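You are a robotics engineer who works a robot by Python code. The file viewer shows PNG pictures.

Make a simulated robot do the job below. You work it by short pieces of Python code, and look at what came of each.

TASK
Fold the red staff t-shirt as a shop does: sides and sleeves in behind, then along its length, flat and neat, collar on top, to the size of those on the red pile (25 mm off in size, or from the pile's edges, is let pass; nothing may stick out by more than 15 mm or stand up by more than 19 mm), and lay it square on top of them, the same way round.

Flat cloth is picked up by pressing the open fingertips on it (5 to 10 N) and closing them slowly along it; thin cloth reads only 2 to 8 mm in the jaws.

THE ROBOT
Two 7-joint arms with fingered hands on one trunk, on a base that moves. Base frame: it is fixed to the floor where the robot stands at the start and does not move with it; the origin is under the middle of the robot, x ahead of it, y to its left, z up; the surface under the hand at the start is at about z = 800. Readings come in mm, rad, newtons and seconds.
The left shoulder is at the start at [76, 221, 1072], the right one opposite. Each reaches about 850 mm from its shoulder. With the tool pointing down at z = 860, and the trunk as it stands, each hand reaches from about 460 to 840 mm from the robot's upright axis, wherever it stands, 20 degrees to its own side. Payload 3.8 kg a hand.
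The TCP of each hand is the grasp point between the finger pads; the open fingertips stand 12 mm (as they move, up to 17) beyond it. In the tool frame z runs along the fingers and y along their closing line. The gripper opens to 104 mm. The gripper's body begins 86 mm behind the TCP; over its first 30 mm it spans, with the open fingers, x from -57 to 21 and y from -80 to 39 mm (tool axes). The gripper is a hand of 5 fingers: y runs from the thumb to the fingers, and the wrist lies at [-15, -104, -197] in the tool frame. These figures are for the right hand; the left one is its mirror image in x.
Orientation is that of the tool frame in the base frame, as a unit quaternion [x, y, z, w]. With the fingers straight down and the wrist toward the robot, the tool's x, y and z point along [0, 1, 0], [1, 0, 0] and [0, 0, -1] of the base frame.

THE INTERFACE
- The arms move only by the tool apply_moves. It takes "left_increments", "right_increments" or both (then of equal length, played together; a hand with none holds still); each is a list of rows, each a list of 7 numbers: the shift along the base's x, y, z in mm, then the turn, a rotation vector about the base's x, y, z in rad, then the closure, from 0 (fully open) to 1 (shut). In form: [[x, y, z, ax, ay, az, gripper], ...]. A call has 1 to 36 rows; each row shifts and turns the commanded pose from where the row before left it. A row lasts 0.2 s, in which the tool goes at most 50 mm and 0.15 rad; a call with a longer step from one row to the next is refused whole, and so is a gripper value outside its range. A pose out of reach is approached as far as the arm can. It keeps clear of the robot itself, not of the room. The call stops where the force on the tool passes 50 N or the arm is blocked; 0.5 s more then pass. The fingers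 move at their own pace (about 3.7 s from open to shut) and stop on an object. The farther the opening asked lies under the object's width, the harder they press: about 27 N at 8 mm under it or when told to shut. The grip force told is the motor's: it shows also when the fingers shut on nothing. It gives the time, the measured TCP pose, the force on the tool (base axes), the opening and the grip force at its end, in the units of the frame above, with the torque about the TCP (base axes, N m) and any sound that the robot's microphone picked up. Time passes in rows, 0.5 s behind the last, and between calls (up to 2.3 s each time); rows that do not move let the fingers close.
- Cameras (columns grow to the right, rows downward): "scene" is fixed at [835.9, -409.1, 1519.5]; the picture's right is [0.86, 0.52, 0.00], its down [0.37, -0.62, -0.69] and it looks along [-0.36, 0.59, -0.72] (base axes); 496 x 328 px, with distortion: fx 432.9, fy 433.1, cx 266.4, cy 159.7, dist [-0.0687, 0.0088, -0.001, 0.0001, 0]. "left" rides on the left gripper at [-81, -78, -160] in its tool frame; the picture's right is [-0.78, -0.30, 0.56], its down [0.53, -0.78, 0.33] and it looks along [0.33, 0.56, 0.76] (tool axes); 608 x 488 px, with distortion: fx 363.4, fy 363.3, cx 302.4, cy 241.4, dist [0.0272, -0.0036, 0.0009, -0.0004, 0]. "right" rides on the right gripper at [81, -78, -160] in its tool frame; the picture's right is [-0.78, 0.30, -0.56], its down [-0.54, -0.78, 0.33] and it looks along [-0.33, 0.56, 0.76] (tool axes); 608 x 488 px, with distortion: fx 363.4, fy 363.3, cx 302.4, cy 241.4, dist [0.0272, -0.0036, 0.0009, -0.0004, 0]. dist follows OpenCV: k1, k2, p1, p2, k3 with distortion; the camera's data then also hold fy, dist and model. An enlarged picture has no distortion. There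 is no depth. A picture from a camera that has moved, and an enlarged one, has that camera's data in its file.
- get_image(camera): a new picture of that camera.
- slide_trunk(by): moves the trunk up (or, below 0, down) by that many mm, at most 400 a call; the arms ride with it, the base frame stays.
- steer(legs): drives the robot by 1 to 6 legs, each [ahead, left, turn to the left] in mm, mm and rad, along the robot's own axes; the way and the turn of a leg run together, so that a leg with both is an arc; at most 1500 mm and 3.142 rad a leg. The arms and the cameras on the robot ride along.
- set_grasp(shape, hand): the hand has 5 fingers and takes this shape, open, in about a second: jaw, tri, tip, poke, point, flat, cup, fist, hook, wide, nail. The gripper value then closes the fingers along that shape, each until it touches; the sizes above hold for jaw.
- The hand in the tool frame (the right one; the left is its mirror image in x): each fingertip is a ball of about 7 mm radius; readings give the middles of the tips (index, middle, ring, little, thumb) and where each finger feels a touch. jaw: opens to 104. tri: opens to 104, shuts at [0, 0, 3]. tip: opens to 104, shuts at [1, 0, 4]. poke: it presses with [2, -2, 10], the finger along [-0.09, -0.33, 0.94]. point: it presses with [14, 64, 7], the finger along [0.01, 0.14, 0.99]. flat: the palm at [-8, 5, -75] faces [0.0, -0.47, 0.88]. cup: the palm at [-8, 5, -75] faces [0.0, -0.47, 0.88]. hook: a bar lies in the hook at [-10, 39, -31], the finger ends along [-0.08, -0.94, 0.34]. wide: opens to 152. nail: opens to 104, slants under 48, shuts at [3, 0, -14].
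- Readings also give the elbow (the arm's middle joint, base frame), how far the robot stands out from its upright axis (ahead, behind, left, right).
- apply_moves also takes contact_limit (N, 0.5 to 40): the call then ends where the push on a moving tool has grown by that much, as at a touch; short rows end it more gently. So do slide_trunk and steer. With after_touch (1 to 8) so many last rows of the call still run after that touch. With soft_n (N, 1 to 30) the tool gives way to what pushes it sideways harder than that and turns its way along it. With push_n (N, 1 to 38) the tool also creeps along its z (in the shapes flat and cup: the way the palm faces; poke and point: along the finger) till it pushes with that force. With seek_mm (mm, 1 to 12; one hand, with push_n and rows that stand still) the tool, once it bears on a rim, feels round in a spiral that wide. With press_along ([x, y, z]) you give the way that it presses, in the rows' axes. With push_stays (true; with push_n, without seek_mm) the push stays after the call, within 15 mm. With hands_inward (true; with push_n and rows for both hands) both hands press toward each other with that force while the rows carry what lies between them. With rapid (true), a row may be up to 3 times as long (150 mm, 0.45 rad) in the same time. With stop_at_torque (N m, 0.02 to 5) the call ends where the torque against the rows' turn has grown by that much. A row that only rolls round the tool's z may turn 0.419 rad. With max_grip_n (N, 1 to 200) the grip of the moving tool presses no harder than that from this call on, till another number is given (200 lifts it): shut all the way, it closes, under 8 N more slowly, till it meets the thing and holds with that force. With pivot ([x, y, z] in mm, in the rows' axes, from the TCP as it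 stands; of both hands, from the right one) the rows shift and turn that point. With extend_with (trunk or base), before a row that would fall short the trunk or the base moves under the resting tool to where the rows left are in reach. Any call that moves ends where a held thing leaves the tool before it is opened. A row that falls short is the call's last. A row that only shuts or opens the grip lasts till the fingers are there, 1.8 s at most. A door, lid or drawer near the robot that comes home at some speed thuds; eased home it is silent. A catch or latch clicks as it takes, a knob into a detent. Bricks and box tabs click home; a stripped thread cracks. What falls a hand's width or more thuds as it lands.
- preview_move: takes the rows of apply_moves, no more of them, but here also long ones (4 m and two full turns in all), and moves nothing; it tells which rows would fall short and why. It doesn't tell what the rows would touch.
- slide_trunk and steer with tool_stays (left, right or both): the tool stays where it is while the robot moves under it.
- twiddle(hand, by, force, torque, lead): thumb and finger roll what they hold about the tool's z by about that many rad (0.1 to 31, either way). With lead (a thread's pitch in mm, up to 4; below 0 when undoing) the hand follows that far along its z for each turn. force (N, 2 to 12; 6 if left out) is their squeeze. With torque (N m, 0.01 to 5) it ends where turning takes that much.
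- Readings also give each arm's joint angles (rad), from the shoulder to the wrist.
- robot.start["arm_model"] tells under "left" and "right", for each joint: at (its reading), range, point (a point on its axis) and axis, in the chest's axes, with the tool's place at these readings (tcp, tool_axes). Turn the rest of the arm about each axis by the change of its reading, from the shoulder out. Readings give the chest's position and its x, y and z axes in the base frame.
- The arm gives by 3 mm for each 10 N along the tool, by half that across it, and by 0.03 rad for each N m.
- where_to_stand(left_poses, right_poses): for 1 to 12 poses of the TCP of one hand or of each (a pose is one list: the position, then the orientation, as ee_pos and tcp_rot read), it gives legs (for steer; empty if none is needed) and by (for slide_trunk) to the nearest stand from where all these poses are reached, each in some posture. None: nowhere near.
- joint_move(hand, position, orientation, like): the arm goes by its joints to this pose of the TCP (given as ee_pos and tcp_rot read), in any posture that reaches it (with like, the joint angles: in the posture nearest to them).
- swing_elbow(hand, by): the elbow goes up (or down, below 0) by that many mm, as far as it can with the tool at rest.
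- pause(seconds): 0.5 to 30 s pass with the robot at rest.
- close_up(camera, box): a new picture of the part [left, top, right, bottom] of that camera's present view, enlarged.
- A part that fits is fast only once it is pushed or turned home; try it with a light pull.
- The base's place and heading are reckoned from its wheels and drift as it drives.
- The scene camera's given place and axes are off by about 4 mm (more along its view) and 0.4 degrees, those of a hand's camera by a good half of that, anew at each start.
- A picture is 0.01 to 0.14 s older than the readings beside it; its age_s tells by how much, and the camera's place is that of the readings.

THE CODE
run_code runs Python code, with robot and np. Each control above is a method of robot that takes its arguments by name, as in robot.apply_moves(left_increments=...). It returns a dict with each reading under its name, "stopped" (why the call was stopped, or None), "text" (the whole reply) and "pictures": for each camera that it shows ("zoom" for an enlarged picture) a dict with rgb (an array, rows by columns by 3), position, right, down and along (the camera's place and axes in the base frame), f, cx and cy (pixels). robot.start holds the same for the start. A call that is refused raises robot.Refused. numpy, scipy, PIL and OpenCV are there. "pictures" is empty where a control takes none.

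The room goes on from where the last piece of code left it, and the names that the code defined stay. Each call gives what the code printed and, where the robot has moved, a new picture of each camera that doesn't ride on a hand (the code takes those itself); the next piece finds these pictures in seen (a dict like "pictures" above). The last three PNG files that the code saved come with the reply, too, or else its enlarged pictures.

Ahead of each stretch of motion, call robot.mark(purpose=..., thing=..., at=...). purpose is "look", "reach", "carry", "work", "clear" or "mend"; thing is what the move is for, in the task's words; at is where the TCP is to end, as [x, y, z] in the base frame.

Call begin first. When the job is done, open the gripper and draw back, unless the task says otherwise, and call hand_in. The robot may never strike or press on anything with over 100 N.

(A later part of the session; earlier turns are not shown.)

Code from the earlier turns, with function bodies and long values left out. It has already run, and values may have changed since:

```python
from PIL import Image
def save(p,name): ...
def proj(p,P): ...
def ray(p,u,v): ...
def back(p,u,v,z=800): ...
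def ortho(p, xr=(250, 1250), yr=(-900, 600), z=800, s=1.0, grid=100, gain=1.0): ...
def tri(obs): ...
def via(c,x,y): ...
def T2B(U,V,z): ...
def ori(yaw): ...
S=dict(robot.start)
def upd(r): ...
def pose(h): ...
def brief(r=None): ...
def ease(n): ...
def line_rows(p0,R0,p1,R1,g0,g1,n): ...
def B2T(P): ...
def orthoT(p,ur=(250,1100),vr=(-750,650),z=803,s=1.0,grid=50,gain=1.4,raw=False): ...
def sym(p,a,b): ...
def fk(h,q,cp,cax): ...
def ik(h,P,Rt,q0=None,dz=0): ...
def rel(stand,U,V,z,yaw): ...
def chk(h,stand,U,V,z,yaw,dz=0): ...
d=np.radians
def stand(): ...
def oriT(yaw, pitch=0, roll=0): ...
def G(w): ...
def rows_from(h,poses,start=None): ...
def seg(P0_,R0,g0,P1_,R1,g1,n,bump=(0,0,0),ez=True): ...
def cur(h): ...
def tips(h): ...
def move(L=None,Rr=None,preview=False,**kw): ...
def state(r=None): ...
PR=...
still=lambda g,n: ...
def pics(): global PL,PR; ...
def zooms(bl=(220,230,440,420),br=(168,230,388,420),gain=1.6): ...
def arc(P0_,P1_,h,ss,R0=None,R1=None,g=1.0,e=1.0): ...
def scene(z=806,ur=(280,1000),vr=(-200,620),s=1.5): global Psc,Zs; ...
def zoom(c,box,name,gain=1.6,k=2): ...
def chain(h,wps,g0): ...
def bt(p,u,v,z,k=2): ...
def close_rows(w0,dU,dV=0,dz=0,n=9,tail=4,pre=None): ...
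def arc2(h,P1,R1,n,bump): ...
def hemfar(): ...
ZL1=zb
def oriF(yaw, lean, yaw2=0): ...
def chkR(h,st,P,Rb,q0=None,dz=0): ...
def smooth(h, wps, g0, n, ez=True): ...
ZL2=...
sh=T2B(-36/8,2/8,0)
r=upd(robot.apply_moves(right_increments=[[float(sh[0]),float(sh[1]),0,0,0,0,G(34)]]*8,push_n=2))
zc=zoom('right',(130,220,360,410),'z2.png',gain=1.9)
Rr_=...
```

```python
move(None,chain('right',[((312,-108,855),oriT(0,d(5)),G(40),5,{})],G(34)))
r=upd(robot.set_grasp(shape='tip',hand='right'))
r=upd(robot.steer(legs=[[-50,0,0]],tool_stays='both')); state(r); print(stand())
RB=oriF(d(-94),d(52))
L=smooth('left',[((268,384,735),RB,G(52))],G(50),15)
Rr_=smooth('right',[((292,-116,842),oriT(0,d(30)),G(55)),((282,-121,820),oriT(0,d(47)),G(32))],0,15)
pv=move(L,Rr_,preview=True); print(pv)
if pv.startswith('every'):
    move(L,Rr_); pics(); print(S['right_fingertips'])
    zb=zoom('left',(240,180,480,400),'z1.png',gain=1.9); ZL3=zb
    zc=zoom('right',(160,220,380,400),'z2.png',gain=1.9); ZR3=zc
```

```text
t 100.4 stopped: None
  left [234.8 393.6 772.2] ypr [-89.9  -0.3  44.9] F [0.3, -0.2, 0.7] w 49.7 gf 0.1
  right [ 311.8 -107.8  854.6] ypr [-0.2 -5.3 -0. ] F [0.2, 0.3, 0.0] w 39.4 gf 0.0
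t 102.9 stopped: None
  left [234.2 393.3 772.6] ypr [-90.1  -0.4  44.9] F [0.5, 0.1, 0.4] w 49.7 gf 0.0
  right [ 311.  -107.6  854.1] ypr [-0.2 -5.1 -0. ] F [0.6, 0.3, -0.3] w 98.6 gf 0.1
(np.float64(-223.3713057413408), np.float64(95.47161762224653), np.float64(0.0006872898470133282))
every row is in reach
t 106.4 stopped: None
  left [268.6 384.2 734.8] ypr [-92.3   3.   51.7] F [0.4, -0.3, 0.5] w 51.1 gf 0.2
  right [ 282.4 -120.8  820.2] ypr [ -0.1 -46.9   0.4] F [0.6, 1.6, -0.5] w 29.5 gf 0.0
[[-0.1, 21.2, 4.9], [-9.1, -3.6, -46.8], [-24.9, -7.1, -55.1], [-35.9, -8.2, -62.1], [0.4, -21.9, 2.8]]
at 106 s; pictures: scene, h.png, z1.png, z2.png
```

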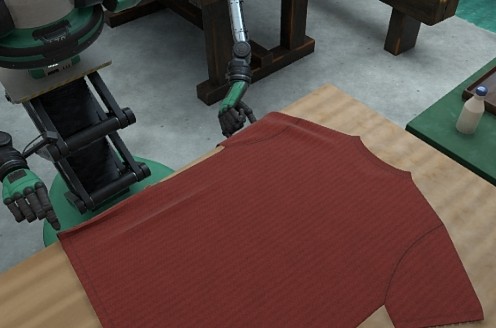

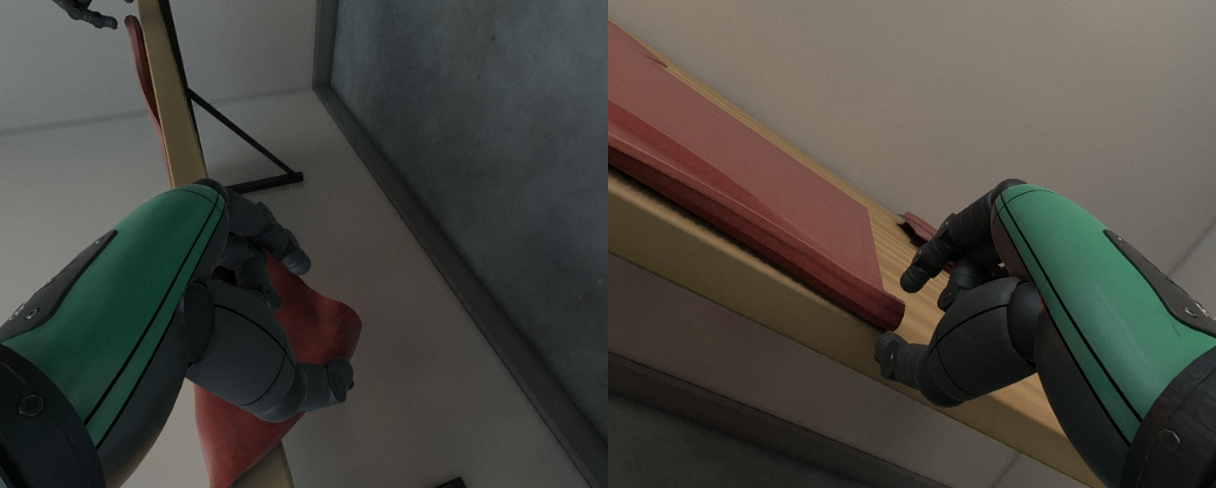

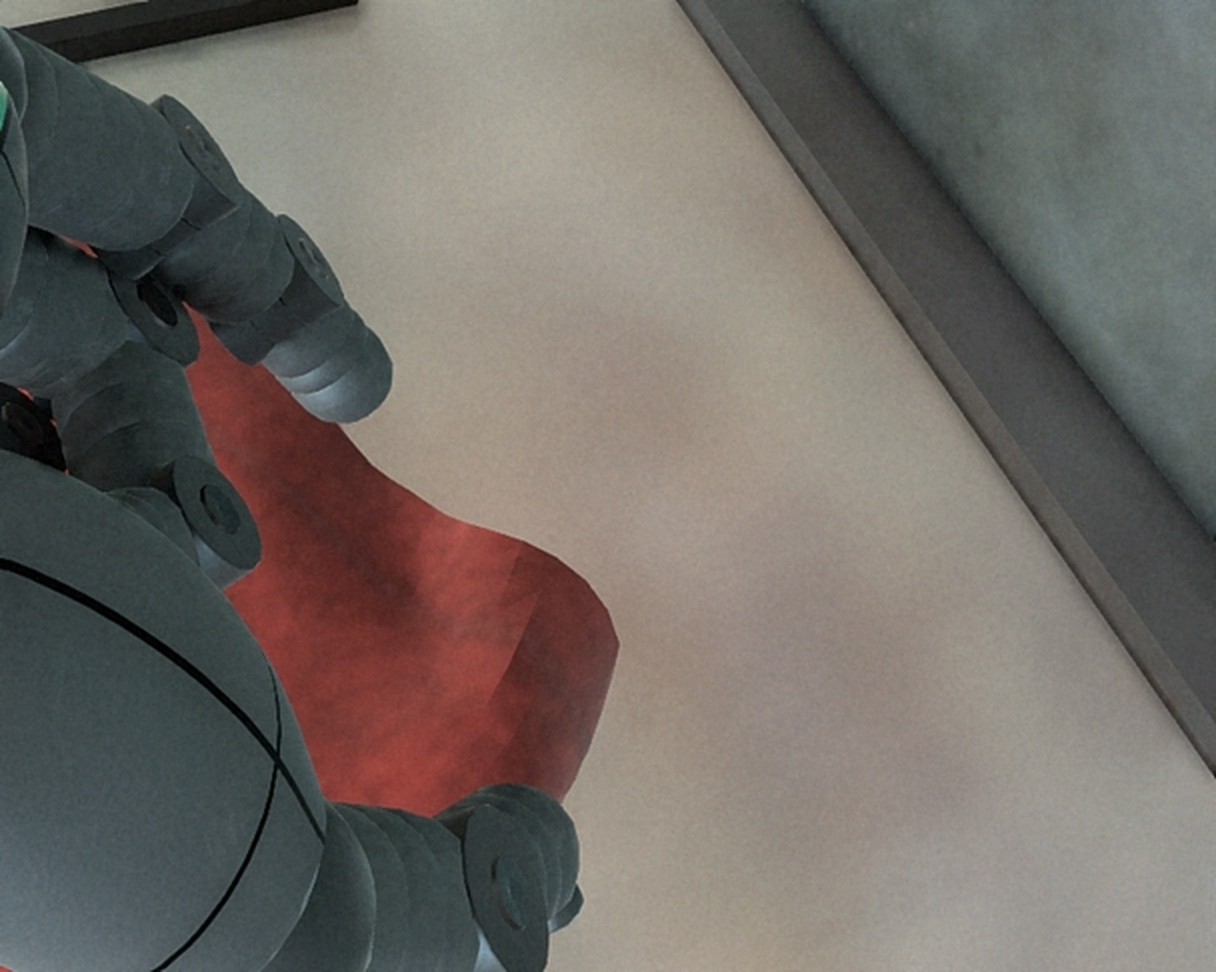

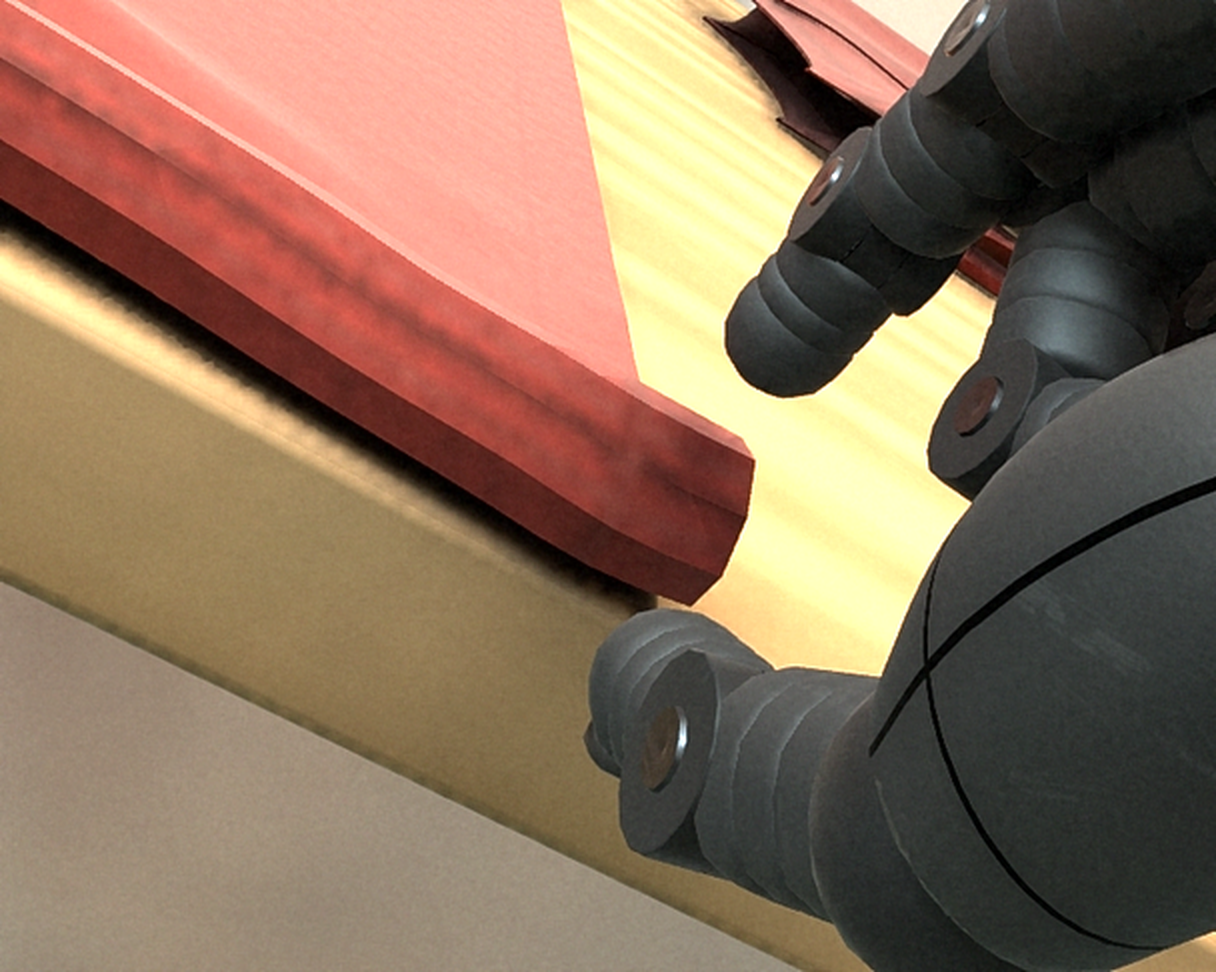

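```python
def atU(p,u,v,U,k=2):
    o,dd=ray(p,u/k,v/k); o=B2T(o);dd=B2T(dd); return np.round(o+dd*(U-o[0])/dd[0],1)
for U in(288,293,298): print(U,'seam end',atU(ZR3,746,515,U),'top',atU(ZR3,742,440,U+8),'bottom',atU(ZR3,692,603,U+4),'table edge',atU(ZR3,560,590,U))
for obs in([(ZL3,618,645),(ZL2,662,712)],[(ZL3,618,645),(ZL2,662,712),(ZL1,680,710)],[(ZL3,520,540),(ZL2,608,641)],[(ZL3,372,465),(ZL2,495,578),(ZL1,737,587)]):
    X,e=tri([(p,u/2,v/2) for p,u,v in obs]); print(np.round(B2T(X),1),np.round(e,1))
for U in(285,295): print(U,[atU(ZL3,u,v,U) for u,v in((618,645),(565,795),(445,515),(372,465))])
```

```text
288 seam end [ 288.  -127.1  815.1] top [ 296.  -125.3  819.2] bottom [ 292.  -130.2  802.7] table edge [ 288.  -115.8  798.6]
293 seam end [ 293.  -129.5  813.5] top [ 301.  -127.5  817.8] bottom [ 297.  -132.6  800.7] table edge [ 293.  -117.8  796.5]
298 seam end [ 298.  -131.9  811.9] top [ 306.  -129.8  816.4] bottom [ 302.  -135.1  798.8] table edge [ 298.  -119.9  794.4]
[294.1 391.6 703. ] [0.1 0.1]
[291.8 387.9 701.3] [4.7 4.6 9.3]
[284.2 378.2 712.4] [0.6 0.6]
[297.5 352.6 723.1] [0.2 1.5 1.7]
285 [array([285. , 395.2, 706.3]), array([285. , 410.5, 720.9]), array([285. , 370.5, 719.9]), array([285. , 359.9, 726.3])]
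295 [array([295. , 391.4, 702.7]), array([295. , 407.5, 718. ]), array([295. , 365.3, 717. ]), array([295. , 354.3, 723.8])]
at 106 s; pictures: none, as the robot has not moved
```

```python
RB=oriF(d(-94),d(56))
L=smooth('left',[((294,386,714),RB,G(50))],G(52),5)
Rr_=smooth('right',[((294,-118,809.5),oriT(0,d(54)),G(32))],G(32),5)
pv=move(L,Rr_,preview=True); print(pv)
if pv.startswith('every'):
    move(L,Rr_); zooms(bl=(250,220,430,410),br=(180,230,360,400)); Image.open('z.png').save('z0.png')
    if np.linalg.norm(S['left_force'])<4 and np.linalg.norm(S['right_force'])<4:
        r=upd(robot.apply_moves(left_increments=close_rows(50,0,n=10),right_increments=close_rows(32,0,n=8,tail=6),max_grip_n=14)); state(r)
        print(S['left_fingertips'],S['right_fingertips'])
        zooms(bl=(250,220,430,410),br=(180,230,360,400))
```

```text
every row is in reach
t 110.9 stopped: None
  left [293.2 385.4 713.2] ypr [-92.4   3.4  56.2] F [0.3, -0.4, 0.6] w 50.0 gf 0.1
  right [ 294.1 -117.8  809.3] ypr [  0.3 -53.9  -0.5] F [0.5, 1.9, -0.3] w 31.0 gf 0.1
t 116.0 stopped: None
  left [293.4 385.  713.7] ypr [-92.4   3.5  56.3] F [0.2, -0.1, 0.5] w 9.5 gf 14.3
  right [ 294.  -118.   809.4] ypr [  0.3 -53.9  -0.5] F [0.9, 1.6, -0.3] w 6.1 gf 14.2
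[[-1.7, 4.9, 2.2], [8.2, -2.1, -58.9], [24.7, -3.6, -65.8], [37.4, -5.8, -70.4], [0.6, -4.3, -0.1]] [[1.0, 6.0, 3.7], [-7.9, -2.7, -57.9], [-25.8, -3.9, -65.3], [-36.8, -5.7, -70.2], [0.8, -5.8, 1.5]]
at 116 s; pictures: scene, z0.png, z.png
```

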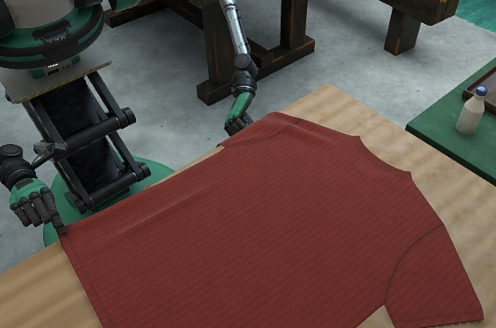

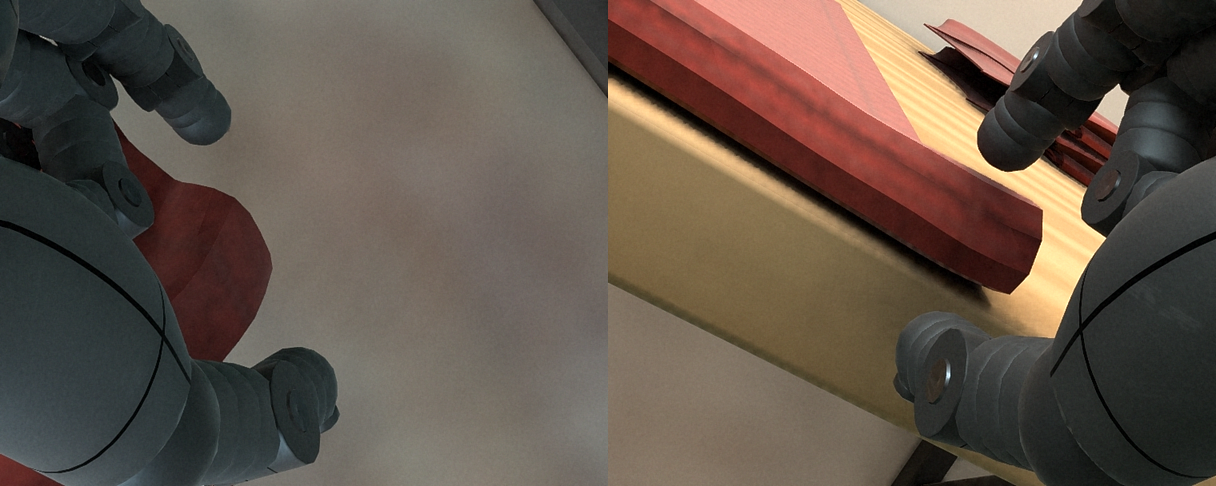

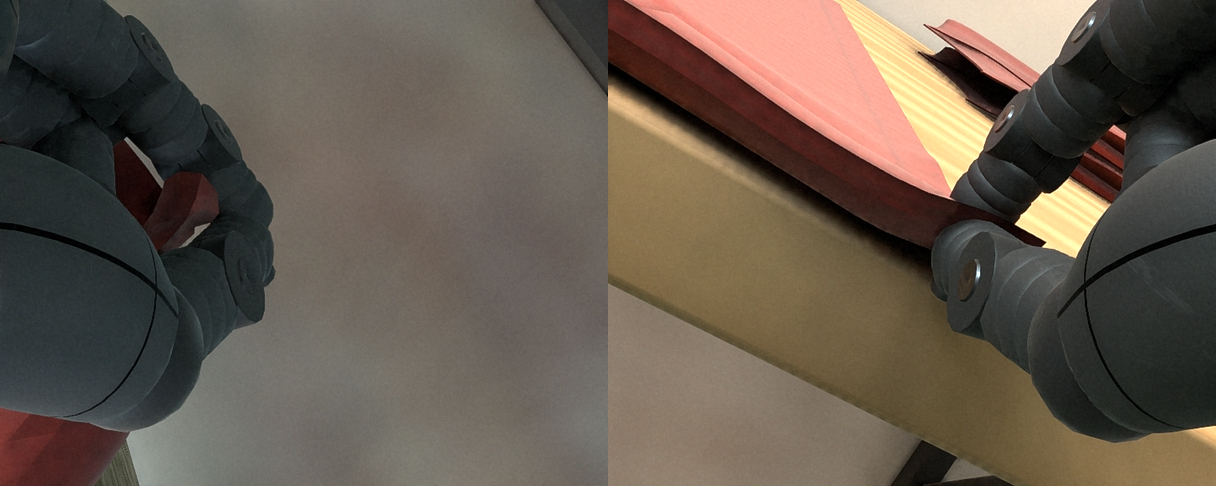

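```python
zb=zoom('left',(265,245,355,335),'z1.png',gain=3.0); ZL4=zb
print(S['text'])
```

```text
time: 116.0
left_ee_pos: [395.1, 279.6, 713.7]
left_tcp_rot: [0.866, -0.166, 0.469, 0.055]
left_force: [0.2, -0.1, 0.5]
left_mean force: [0.16, -0.17, 0.52]
left_wrist_torque: [0.06, 0.03, -0.04]
left_grip_width: 9.5
left_finger_force: 14.3
left_shape: tip
left_fingertips: [[-1.7, 4.9, 2.2], [8.2, -2.1, -58.9], [24.7, -3.6, -65.8], [37.4, -5.8, -70.4], [0.6, -4.3, -0.1]]
left_joint angles: [0.054, 1.311, -0.363, 1.897, 2.295, -0.288, -2.55]
left_elbow: [46.9, 607.0, 983.0]
right_ee_pos: [245.3, -200.5, 809.4]
right_tcp_rot: [0.718, 0.528, 0.266, 0.367]
right_force: [0.9, 1.6, -0.3]
right_mean force: [0.72, 1.64, -0.29]
right_wrist_torque: [-0.06, -0.01, -0.28]
right_grip_width: 6.1
right_finger_force: 14.2
right_shape: tip
right_fingertips: [[1.0, 6.0, 3.7], [-7.9, -2.7, -57.9], [-25.8, -3.9, -65.3], [-36.8, -5.7, -70.2], [0.8, -5.8, 1.5]]
right_joint angles: [0.846, 1.232, -1.403, 2.251, -0.915, -1.162, 1.96]
right_elbow: [-191.1, -353.0, 973.1]
left joints allow a turn about the tool's z of: [3.665, -1.92]
right joints allow a turn about the tool's z of: [2.967, -1.222]
trunk travel left (down, up): [-158.0, 298.0]
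robot x, y, heading: [-184.4, 157.9, -0.303]
stands out: [540.0, 320.0, 570.0, 560.0]
chest position: [-152.8, 145.2, 1080.9]
chest axes: [[0.9276, -0.2943, -0.2301], [0.3024, 0.9532, 0.0], [0.2193, -0.0695, 0.9732]]
at 116 s; pictures: z1.png
```

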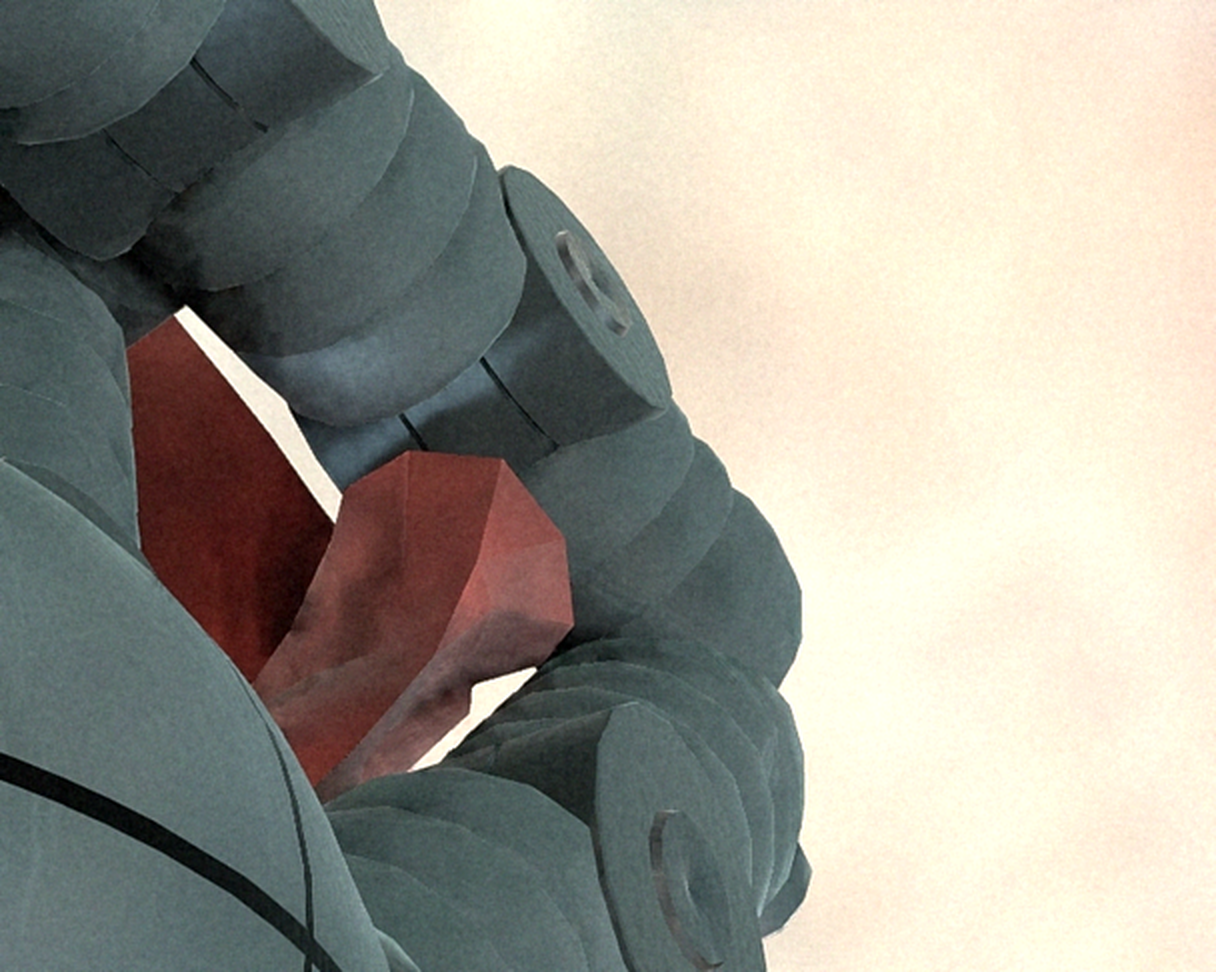

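```python
robot.mark(purpose='mend',thing='take the near sleeve tip through both layers',at=list(T2B(283,386,721)))
L=chain('left',[((293,385,714),RB,G(30),5),((283,386,721),RB,G(48),4),((283,386,721),RB,G(48),1)],1)
move(L,None)
print(S['left_fingertips'])
zb=zoom('left',(250,225,420,400),'z1.png',gain=2.6); ZL5=zb
pics()
```

```text
t 118.7 stopped: None
  left [283.5 385.8 721.6] ypr [-91.8   3.1  56. ] F [0.4, -0.3, 0.5] w 47.0 gf 0.0
  right [ 294.  -118.1  809.4] ypr [  0.3 -53.9  -0.5] F [0.8, 1.9, -0.3] w 5.4 gf 13.8
[[0.5, 30.8, 4.2], [7.8, -4.7, -46.7], [25.4, -6.6, -56.2], [36.0, -8.2, -62.2], [0.9, -31.5, 3.2]]
at 119 s; pictures: scene, z1.png, h.png
```

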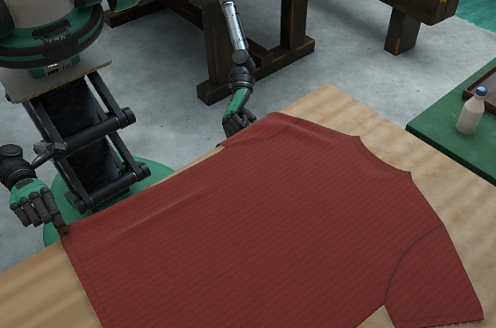

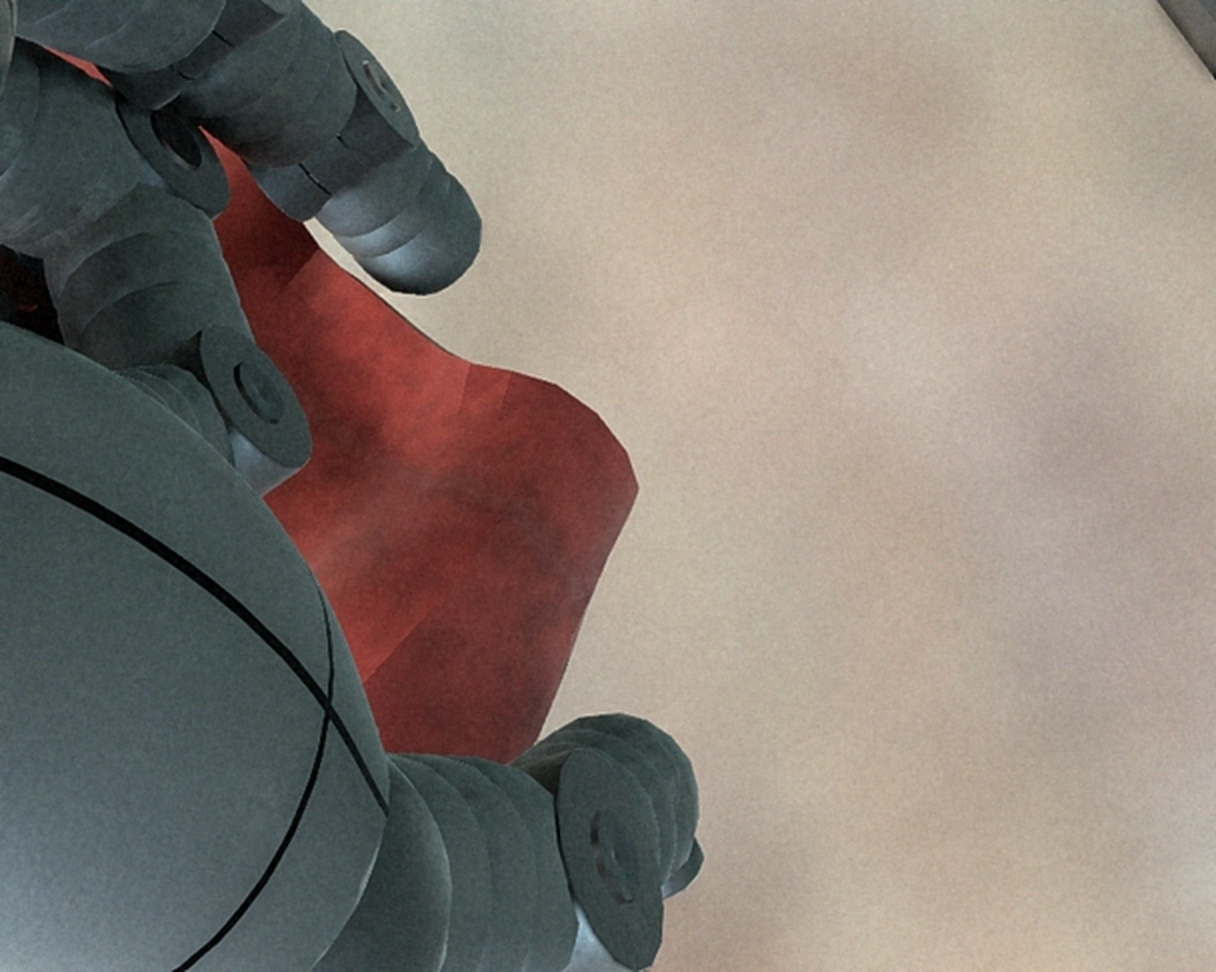

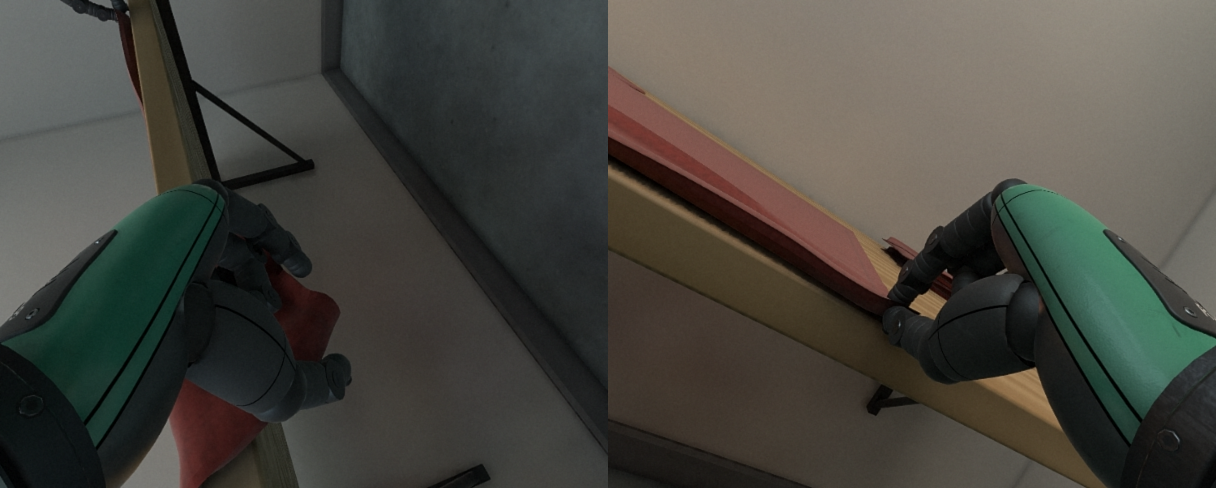

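```python
for obs in([(ZL5,638,488),(ZL3,618,645)],[(ZL5,638,488),(ZL2,662,712)],[(ZL5,638,488),(ZL1,680,710)],[(ZL5,470,362),(ZL2,560,622)],[(ZL5,318,250),(ZL2,495,578)]):
    X,e=tri([(p,u/2,v/2) for p,u,v in obs]); print(np.round(B2T(X),1),np.round(e,1))
print(tips('left').round(1))
for U in(275,280,285,290): print(U,[atU(ZL5,u,v,U) for u,v in((638,488),(470,362),(540,735))])
# where do the told fingertips fall in this picture?
for t in tips('left')[[0,4]]:
    u,v=proj(ZL5,T2B(*t)); print(np.round(2*u),np.round(2*v))
zs=zoom('scene',(205,95,275,150),'z2.png',k=2,gain=1.8)
```

```text
[277.6 397.  708.5] [1. 1.]
[287.6 392.8 706. ] [1. 1.]
[289.4 384.8 702.4] [6. 6.]
[298.8 366.6 713.6] [0.3 0.3]
[289.7 355.8 726.3] [2.2 2.2]
[[286.3 355.1 718. ]
 [249.2 389.9 754.4]
 [251.2 390.6 774.3]
 [252.2 391.5 786.6]
 [287.7 417.2 722.3]]
275 [array([275. , 397.1, 708.7]), array([275. , 379.7, 718. ]), array([275. , 414.5, 725.2])]
280 [array([280. , 394.9, 707.5]), array([280. , 377. , 717.1]), array([280. , 412.9, 724.5])]
285 [array([285. , 392.8, 706.3]), array([285. , 374.3, 716.2]), array([285. , 411.3, 723.8])]
290 [array([290. , 390.6, 705.1]), array([290. , 371.7, 715.3]), array([290. , 409.7, 723.1])]
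388.0 223.0
582.0 803.0
at 119 s; pictures: z2.png
```

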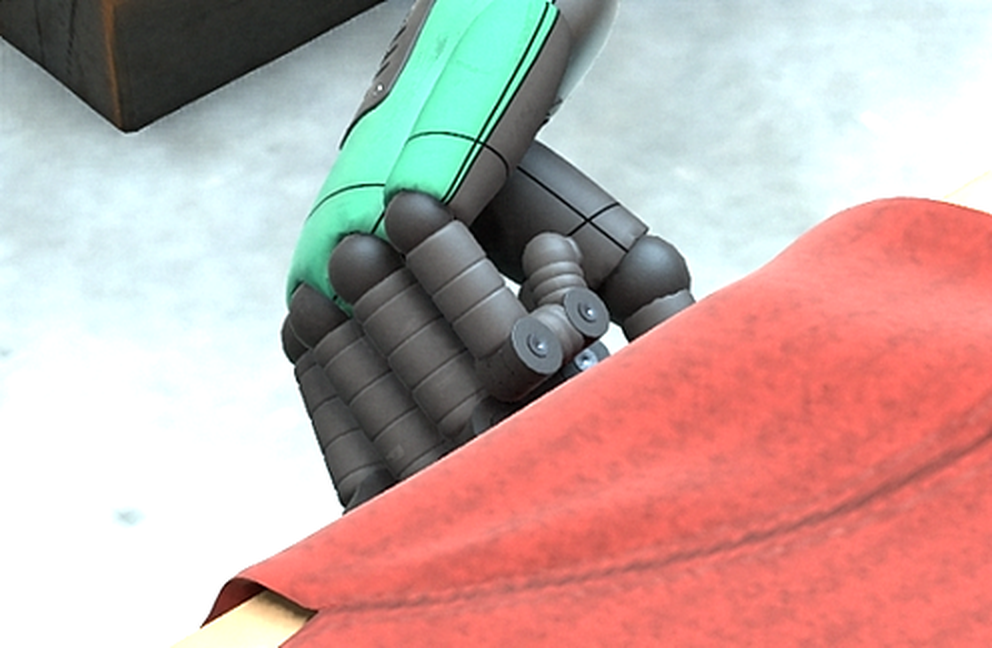

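```python
L=chain('left',[((282,389,727),RB,G(42),2),((282,389,727),RB,1,9),((282,389,727),RB,1,4)],G(48))
move(L,None,max_grip_n=14)
print(S['left_fingertips'])
zb=zoom('left',(265,245,365,345),'z1.png',gain=2.8)
```

```text
t 121.7 stopped: stopped in row 10 (left hand): the held thing left the tool; the commanded pose is now the measured one
  left [281.4 389.2 726.5] ypr [-92.4   3.4  55.6] F [0.6, -0.4, 0.5] w 8.3 gf 0.0
  right [ 294.1 -118.1  809.4] ypr [  0.3 -53.9  -0.5] F [1.0, 1.7, -0.2] w 5.4 gf 14.6
[[-1.9, 5.2, 1.9], [8.4, -4.5, -53.4], [24.8, -6.3, -61.2], [36.8, -7.6, -66.7], [-1.0, -7.1, -0.2]]
at 122 s; pictures: scene, z1.png
```

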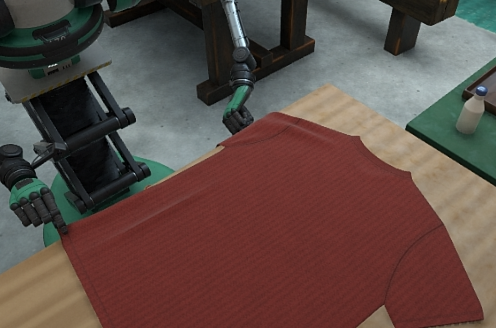

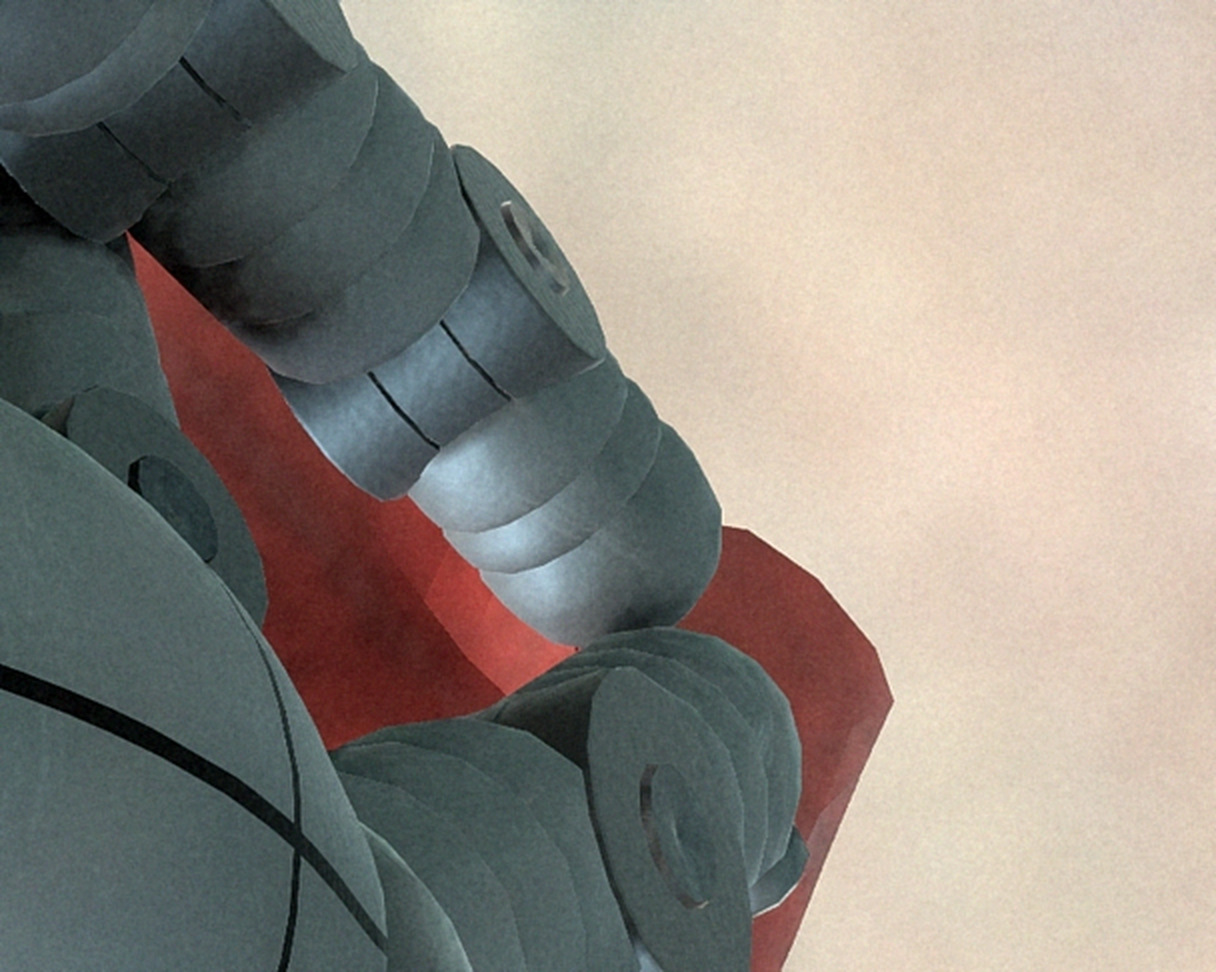

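```python
ok=None
for y2,ln in((-30,56),(-30,50),(-22,52),(-15,52)):
    RB2=oriF(d(-94),d(ln),d(y2))
    L=chain('left',[((280,390,727),oriF(d(-94),d(ln),d(y2*0.3)),G(52),8),((288,389,725),RB2,G(54),4)],G(8))
    pv=move(L,None,preview=True); print(y2,ln,pv.split('\n')[0])
    if pv.startswith('every'): ok=(y2,ln); break
if ok:
    move(L,None); print(tips('left').round(1)[[0,4]],S['left_joint angles'])
    zb=zoom('left',(250,225,420,400),'z1.png',gain=2.6); ZL6=zb
```

```text
-30 56 every row is in reach
t 125.4 stopped: None
  left [287.5 389.  725.9] ypr [-122.5    3.2   56.2] F [-0.4, 0.0, 0.3] w 53.6 gf 0.1
  right [ 294.  -118.   809.4] ypr [  0.3 -53.9  -0.5] F [0.9, 1.8, -0.2] w 5.4 gf 11.1
[[271.8 359.1 721.3]
 [308.1 416.2 726.6]] [0.304, 1.091, -0.298, 1.553, 2.197, -1.114, -2.789]
at 126 s; pictures: scene, z1.png
```

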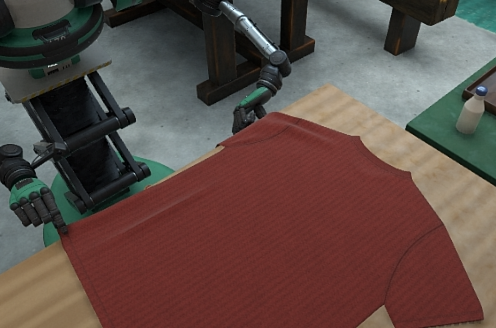

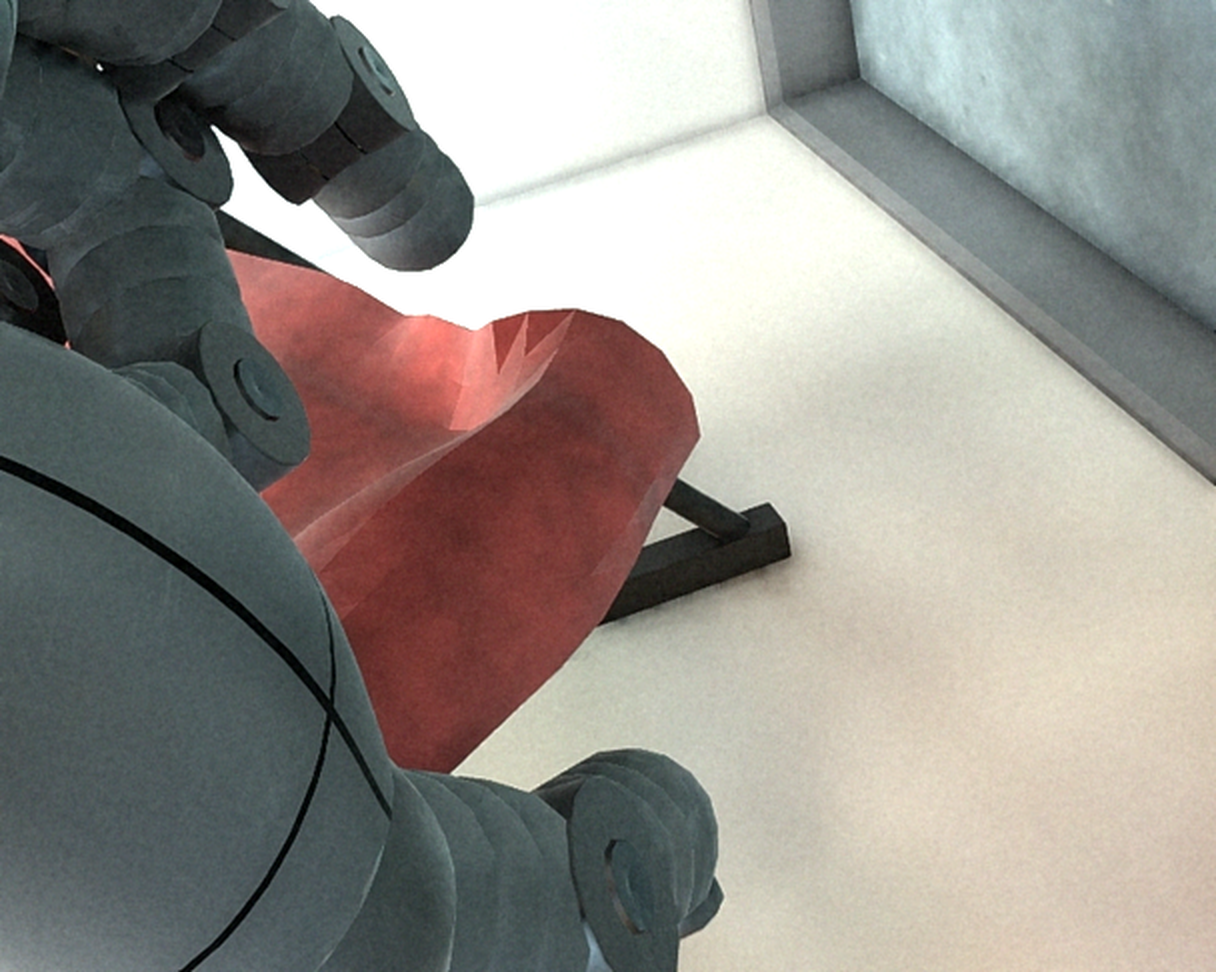

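```python
for obs in([(ZL5,638,488),(ZL6,700,435)],[(ZL5,470,362),(ZL6,475,331)],[(ZL5,555,385),(ZL6,577,310)]):
    X,e=tri([(p,u/2,v/2) for p,u,v in obs]); print(np.round(B2T(X),1),np.round(e,1))
Xt=B2T(tri([(ZL5,319,244),(ZL6,350,217.5)])[0])
# aim the pads 17 mm above the tip, on the rolled edge
aim=np.array([np.clip(Xt[0]+1,286,295),np.clip(Xt[1]+1,386,397),725.]); print(aim)
zt=B2T(RB2.apply([0,0,3.]))
P=aim-zt
move(chain('left',[(P,RB2,G(46),2),(P,RB2,1,9),(P,RB2,1,4)],G(54)),None,max_grip_n=14)
print(S['left_fingertips'])
zb=zoom('left',(265,245,365,345),'z1.png',gain=2.8)
```

```text
[292.5 389.7 703.6] [0.9 0.9]
[281.2 376.3 718.1] [1.2 1.2]
[278.8 382.9 710.5] [0.2 0.2]
[293.49140664 390.6909908  725.        ]
t 131.0 stopped: None
  left [292.  392.3 726.3] ypr [-121.9    3.3   55.6] F [-0.3, -0.2, 0.6] w 7.7 gf 14.0
  right [ 294.1 -117.9  809.3] ypr [  0.3 -53.9  -0.5] F [1.2, 1.7, 0.0] w 1.3 gf 13.5
[[-2.3, 5.9, 2.8], [8.4, -1.0, -58.0], [25.8, -3.7, -65.4], [36.9, -5.1, -69.4], [-0.9, -8.4, 2.0]]
at 131 s; pictures: scene, z1.png
```

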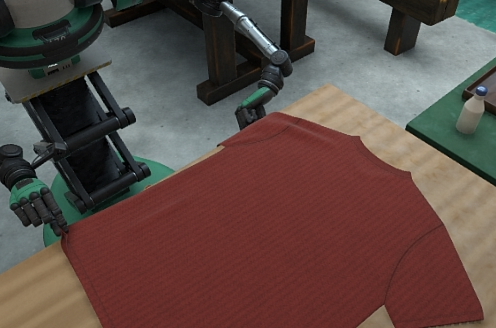

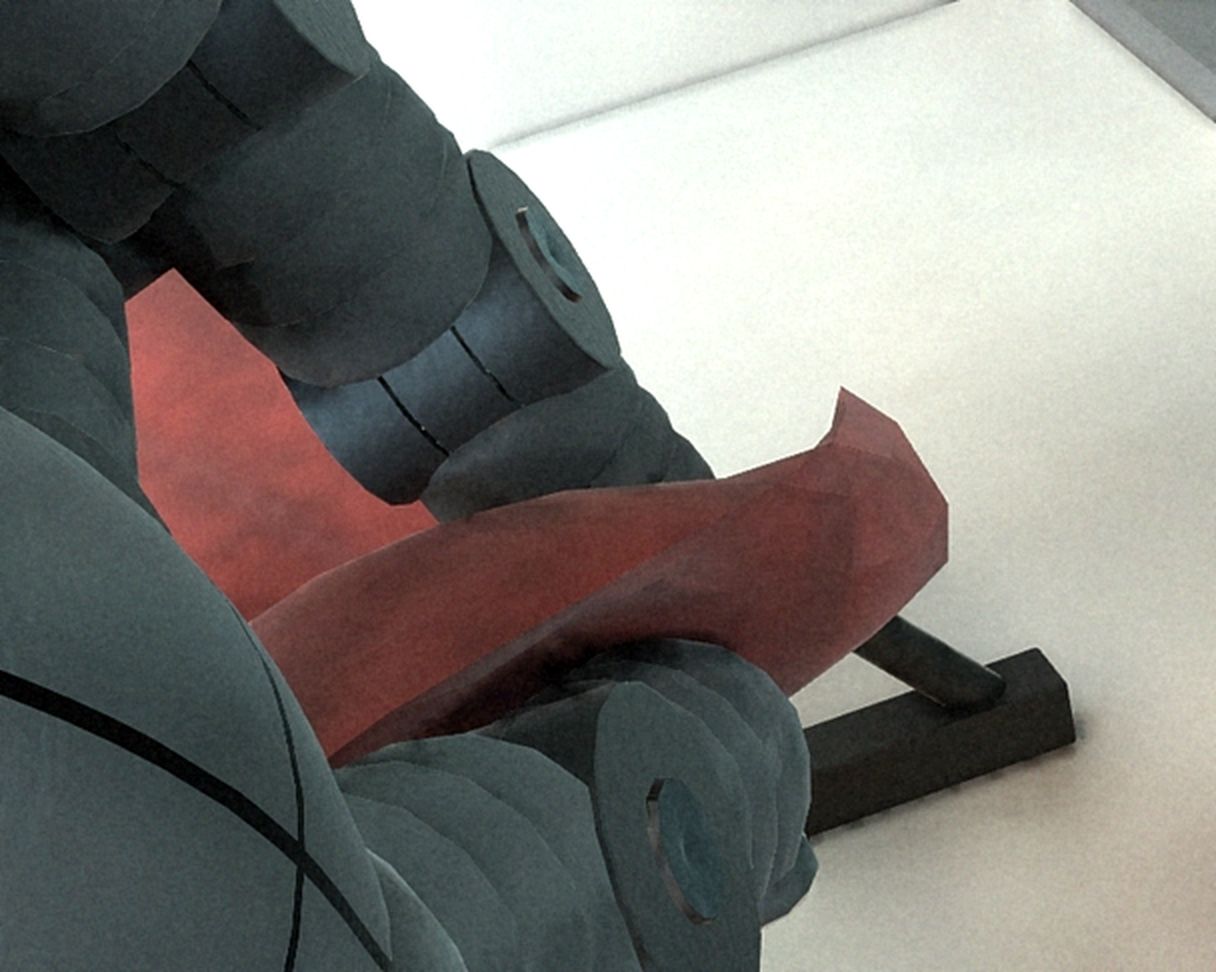

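```python
print(S['right_fingertips'])
zc=zoom('right',(200,240,360,380),'z2.png',gain=2.4)
zs=zoom('scene',(30,200,110,265),'z1.png',k=2,gain=1.8)
```

```text
[[6.8, -0.1, 1.1], [-7.0, -2.2, -59.1], [-25.8, -3.9, -65.3], [-36.8, -5.7, -70.2], [-5.9, 3.1, -1.6]]
at 134 s; pictures: z2.png, z1.png
```

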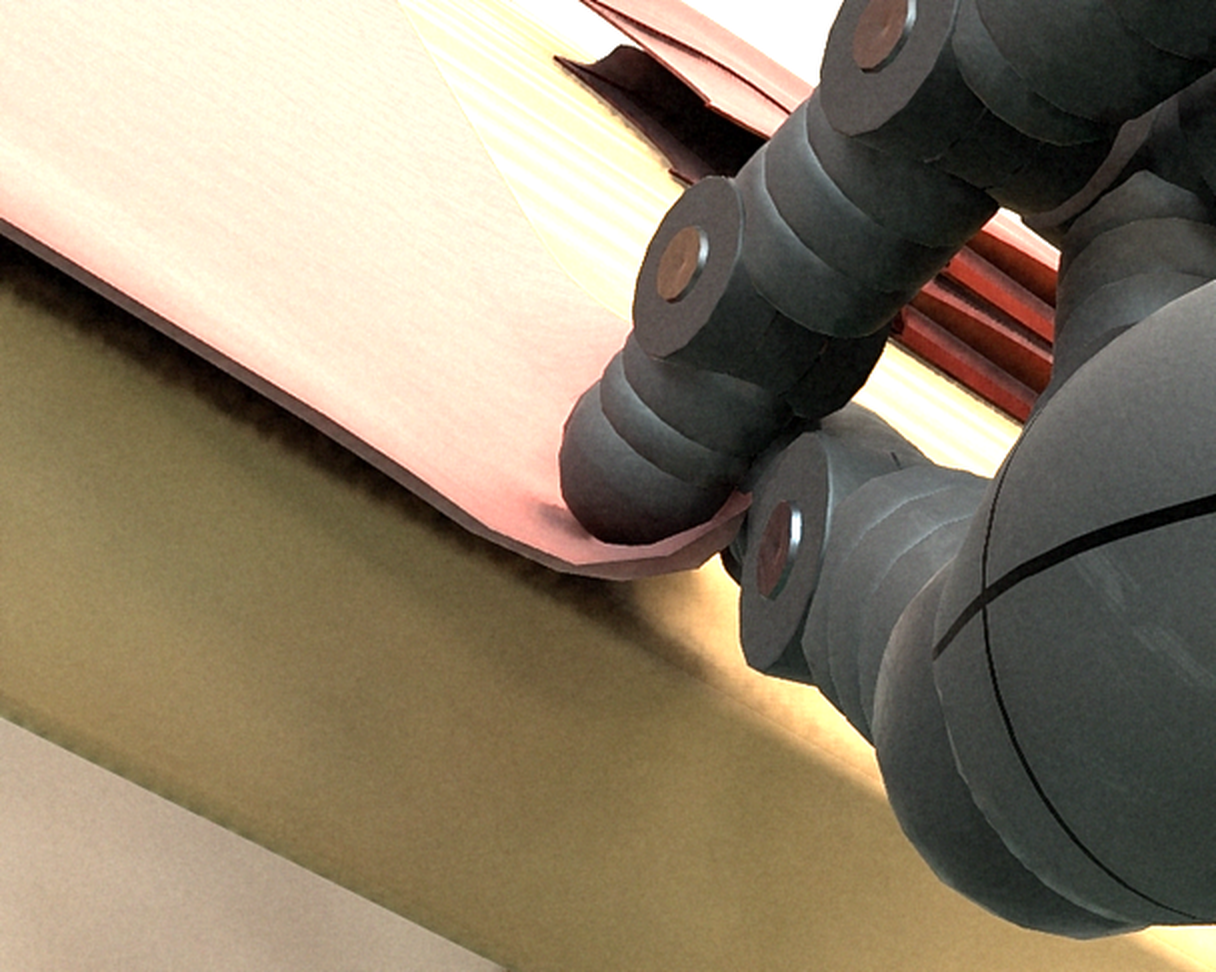

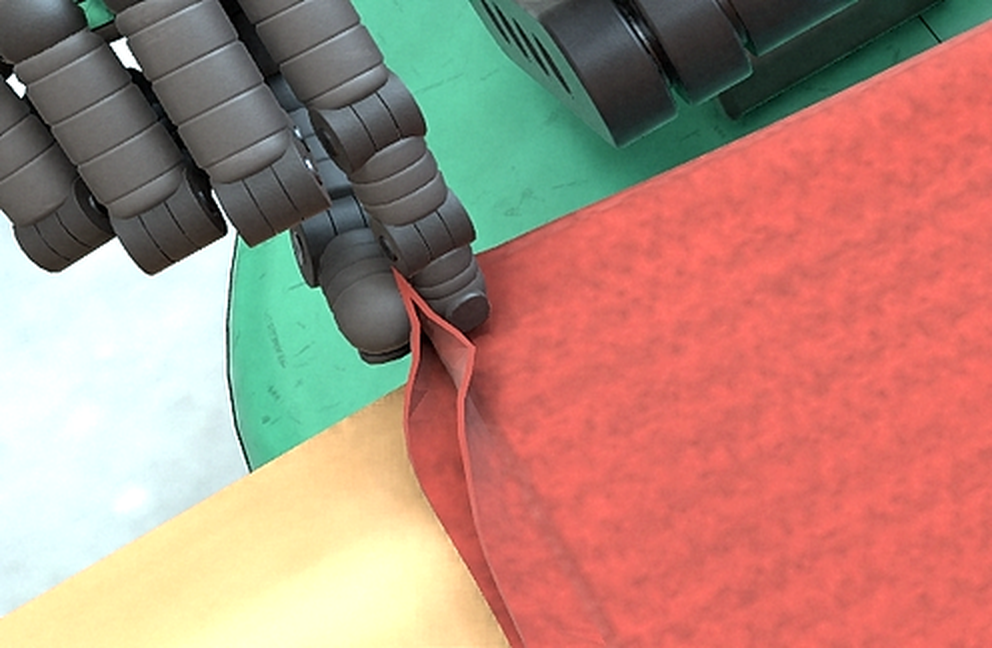

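```python
robot.mark(purpose='mend',thing='pinch the hem corner squarely',at=list(T2B(289,-117,804)))
Rh=oriT(0,d(54))
move(None,chain('right',[((292,-118,807),Rh,G(26),6),((289,-117,804),Rh,G(26),2)],1))
zc=zoom('right',(200,240,360,380),'z1.png',gain=2.0)
move(None,chain('right',[((289,-117,804),Rh,1,6),((289,-117,804),Rh,1,6)],G(26)),max_grip_n=7)
print(S['left_fingertips'],S['right_fingertips'])
zc=zoom('right',(200,240,360,380),'z2.png',gain=2.0)
zs=zoom('scene',(30,200,110,265),'z3.png',k=2,gain=1.8)
```

```text
t 136.6 stopped: None
  left [292.  392.3 726.3] ypr [-121.9    3.3   55.6] F [-0.4, -0.3, 0.4] w 6.1 gf 14.1
  right [ 288.9 -116.6  804.4] ypr [ -0.2 -54.2   0.2] F [0.2, 1.6, 0.0] w 24.5 gf 0.1
t 142.0 stopped: None
  left [292.  392.2 726.3] ypr [-121.9    3.3   55.6] F [-0.3, -0.3, 0.6] w 6.1 gf 14.1
  right [ 289.4 -117.9  803.4] ypr [  0.1 -53.9  -0.4] F [1.0, 1.7, 0.2] w 1.8 gf 6.8
[[-2.1, 7.4, 2.6], [8.4, -1.0, -58.0], [25.8, -3.7, -65.4], [36.9, -5.1, -69.4], [0.5, -7.7, 2.4]] [[1.7, 7.5, 3.4], [-8.9, -1.7, -58.9], [-24.6, -5.4, -65.0], [-37.3, -6.1, -70.3], [-1.1, -7.1, 1.5]]
at 143 s; pictures: scene, z1.png, z2.png, z3.png
```

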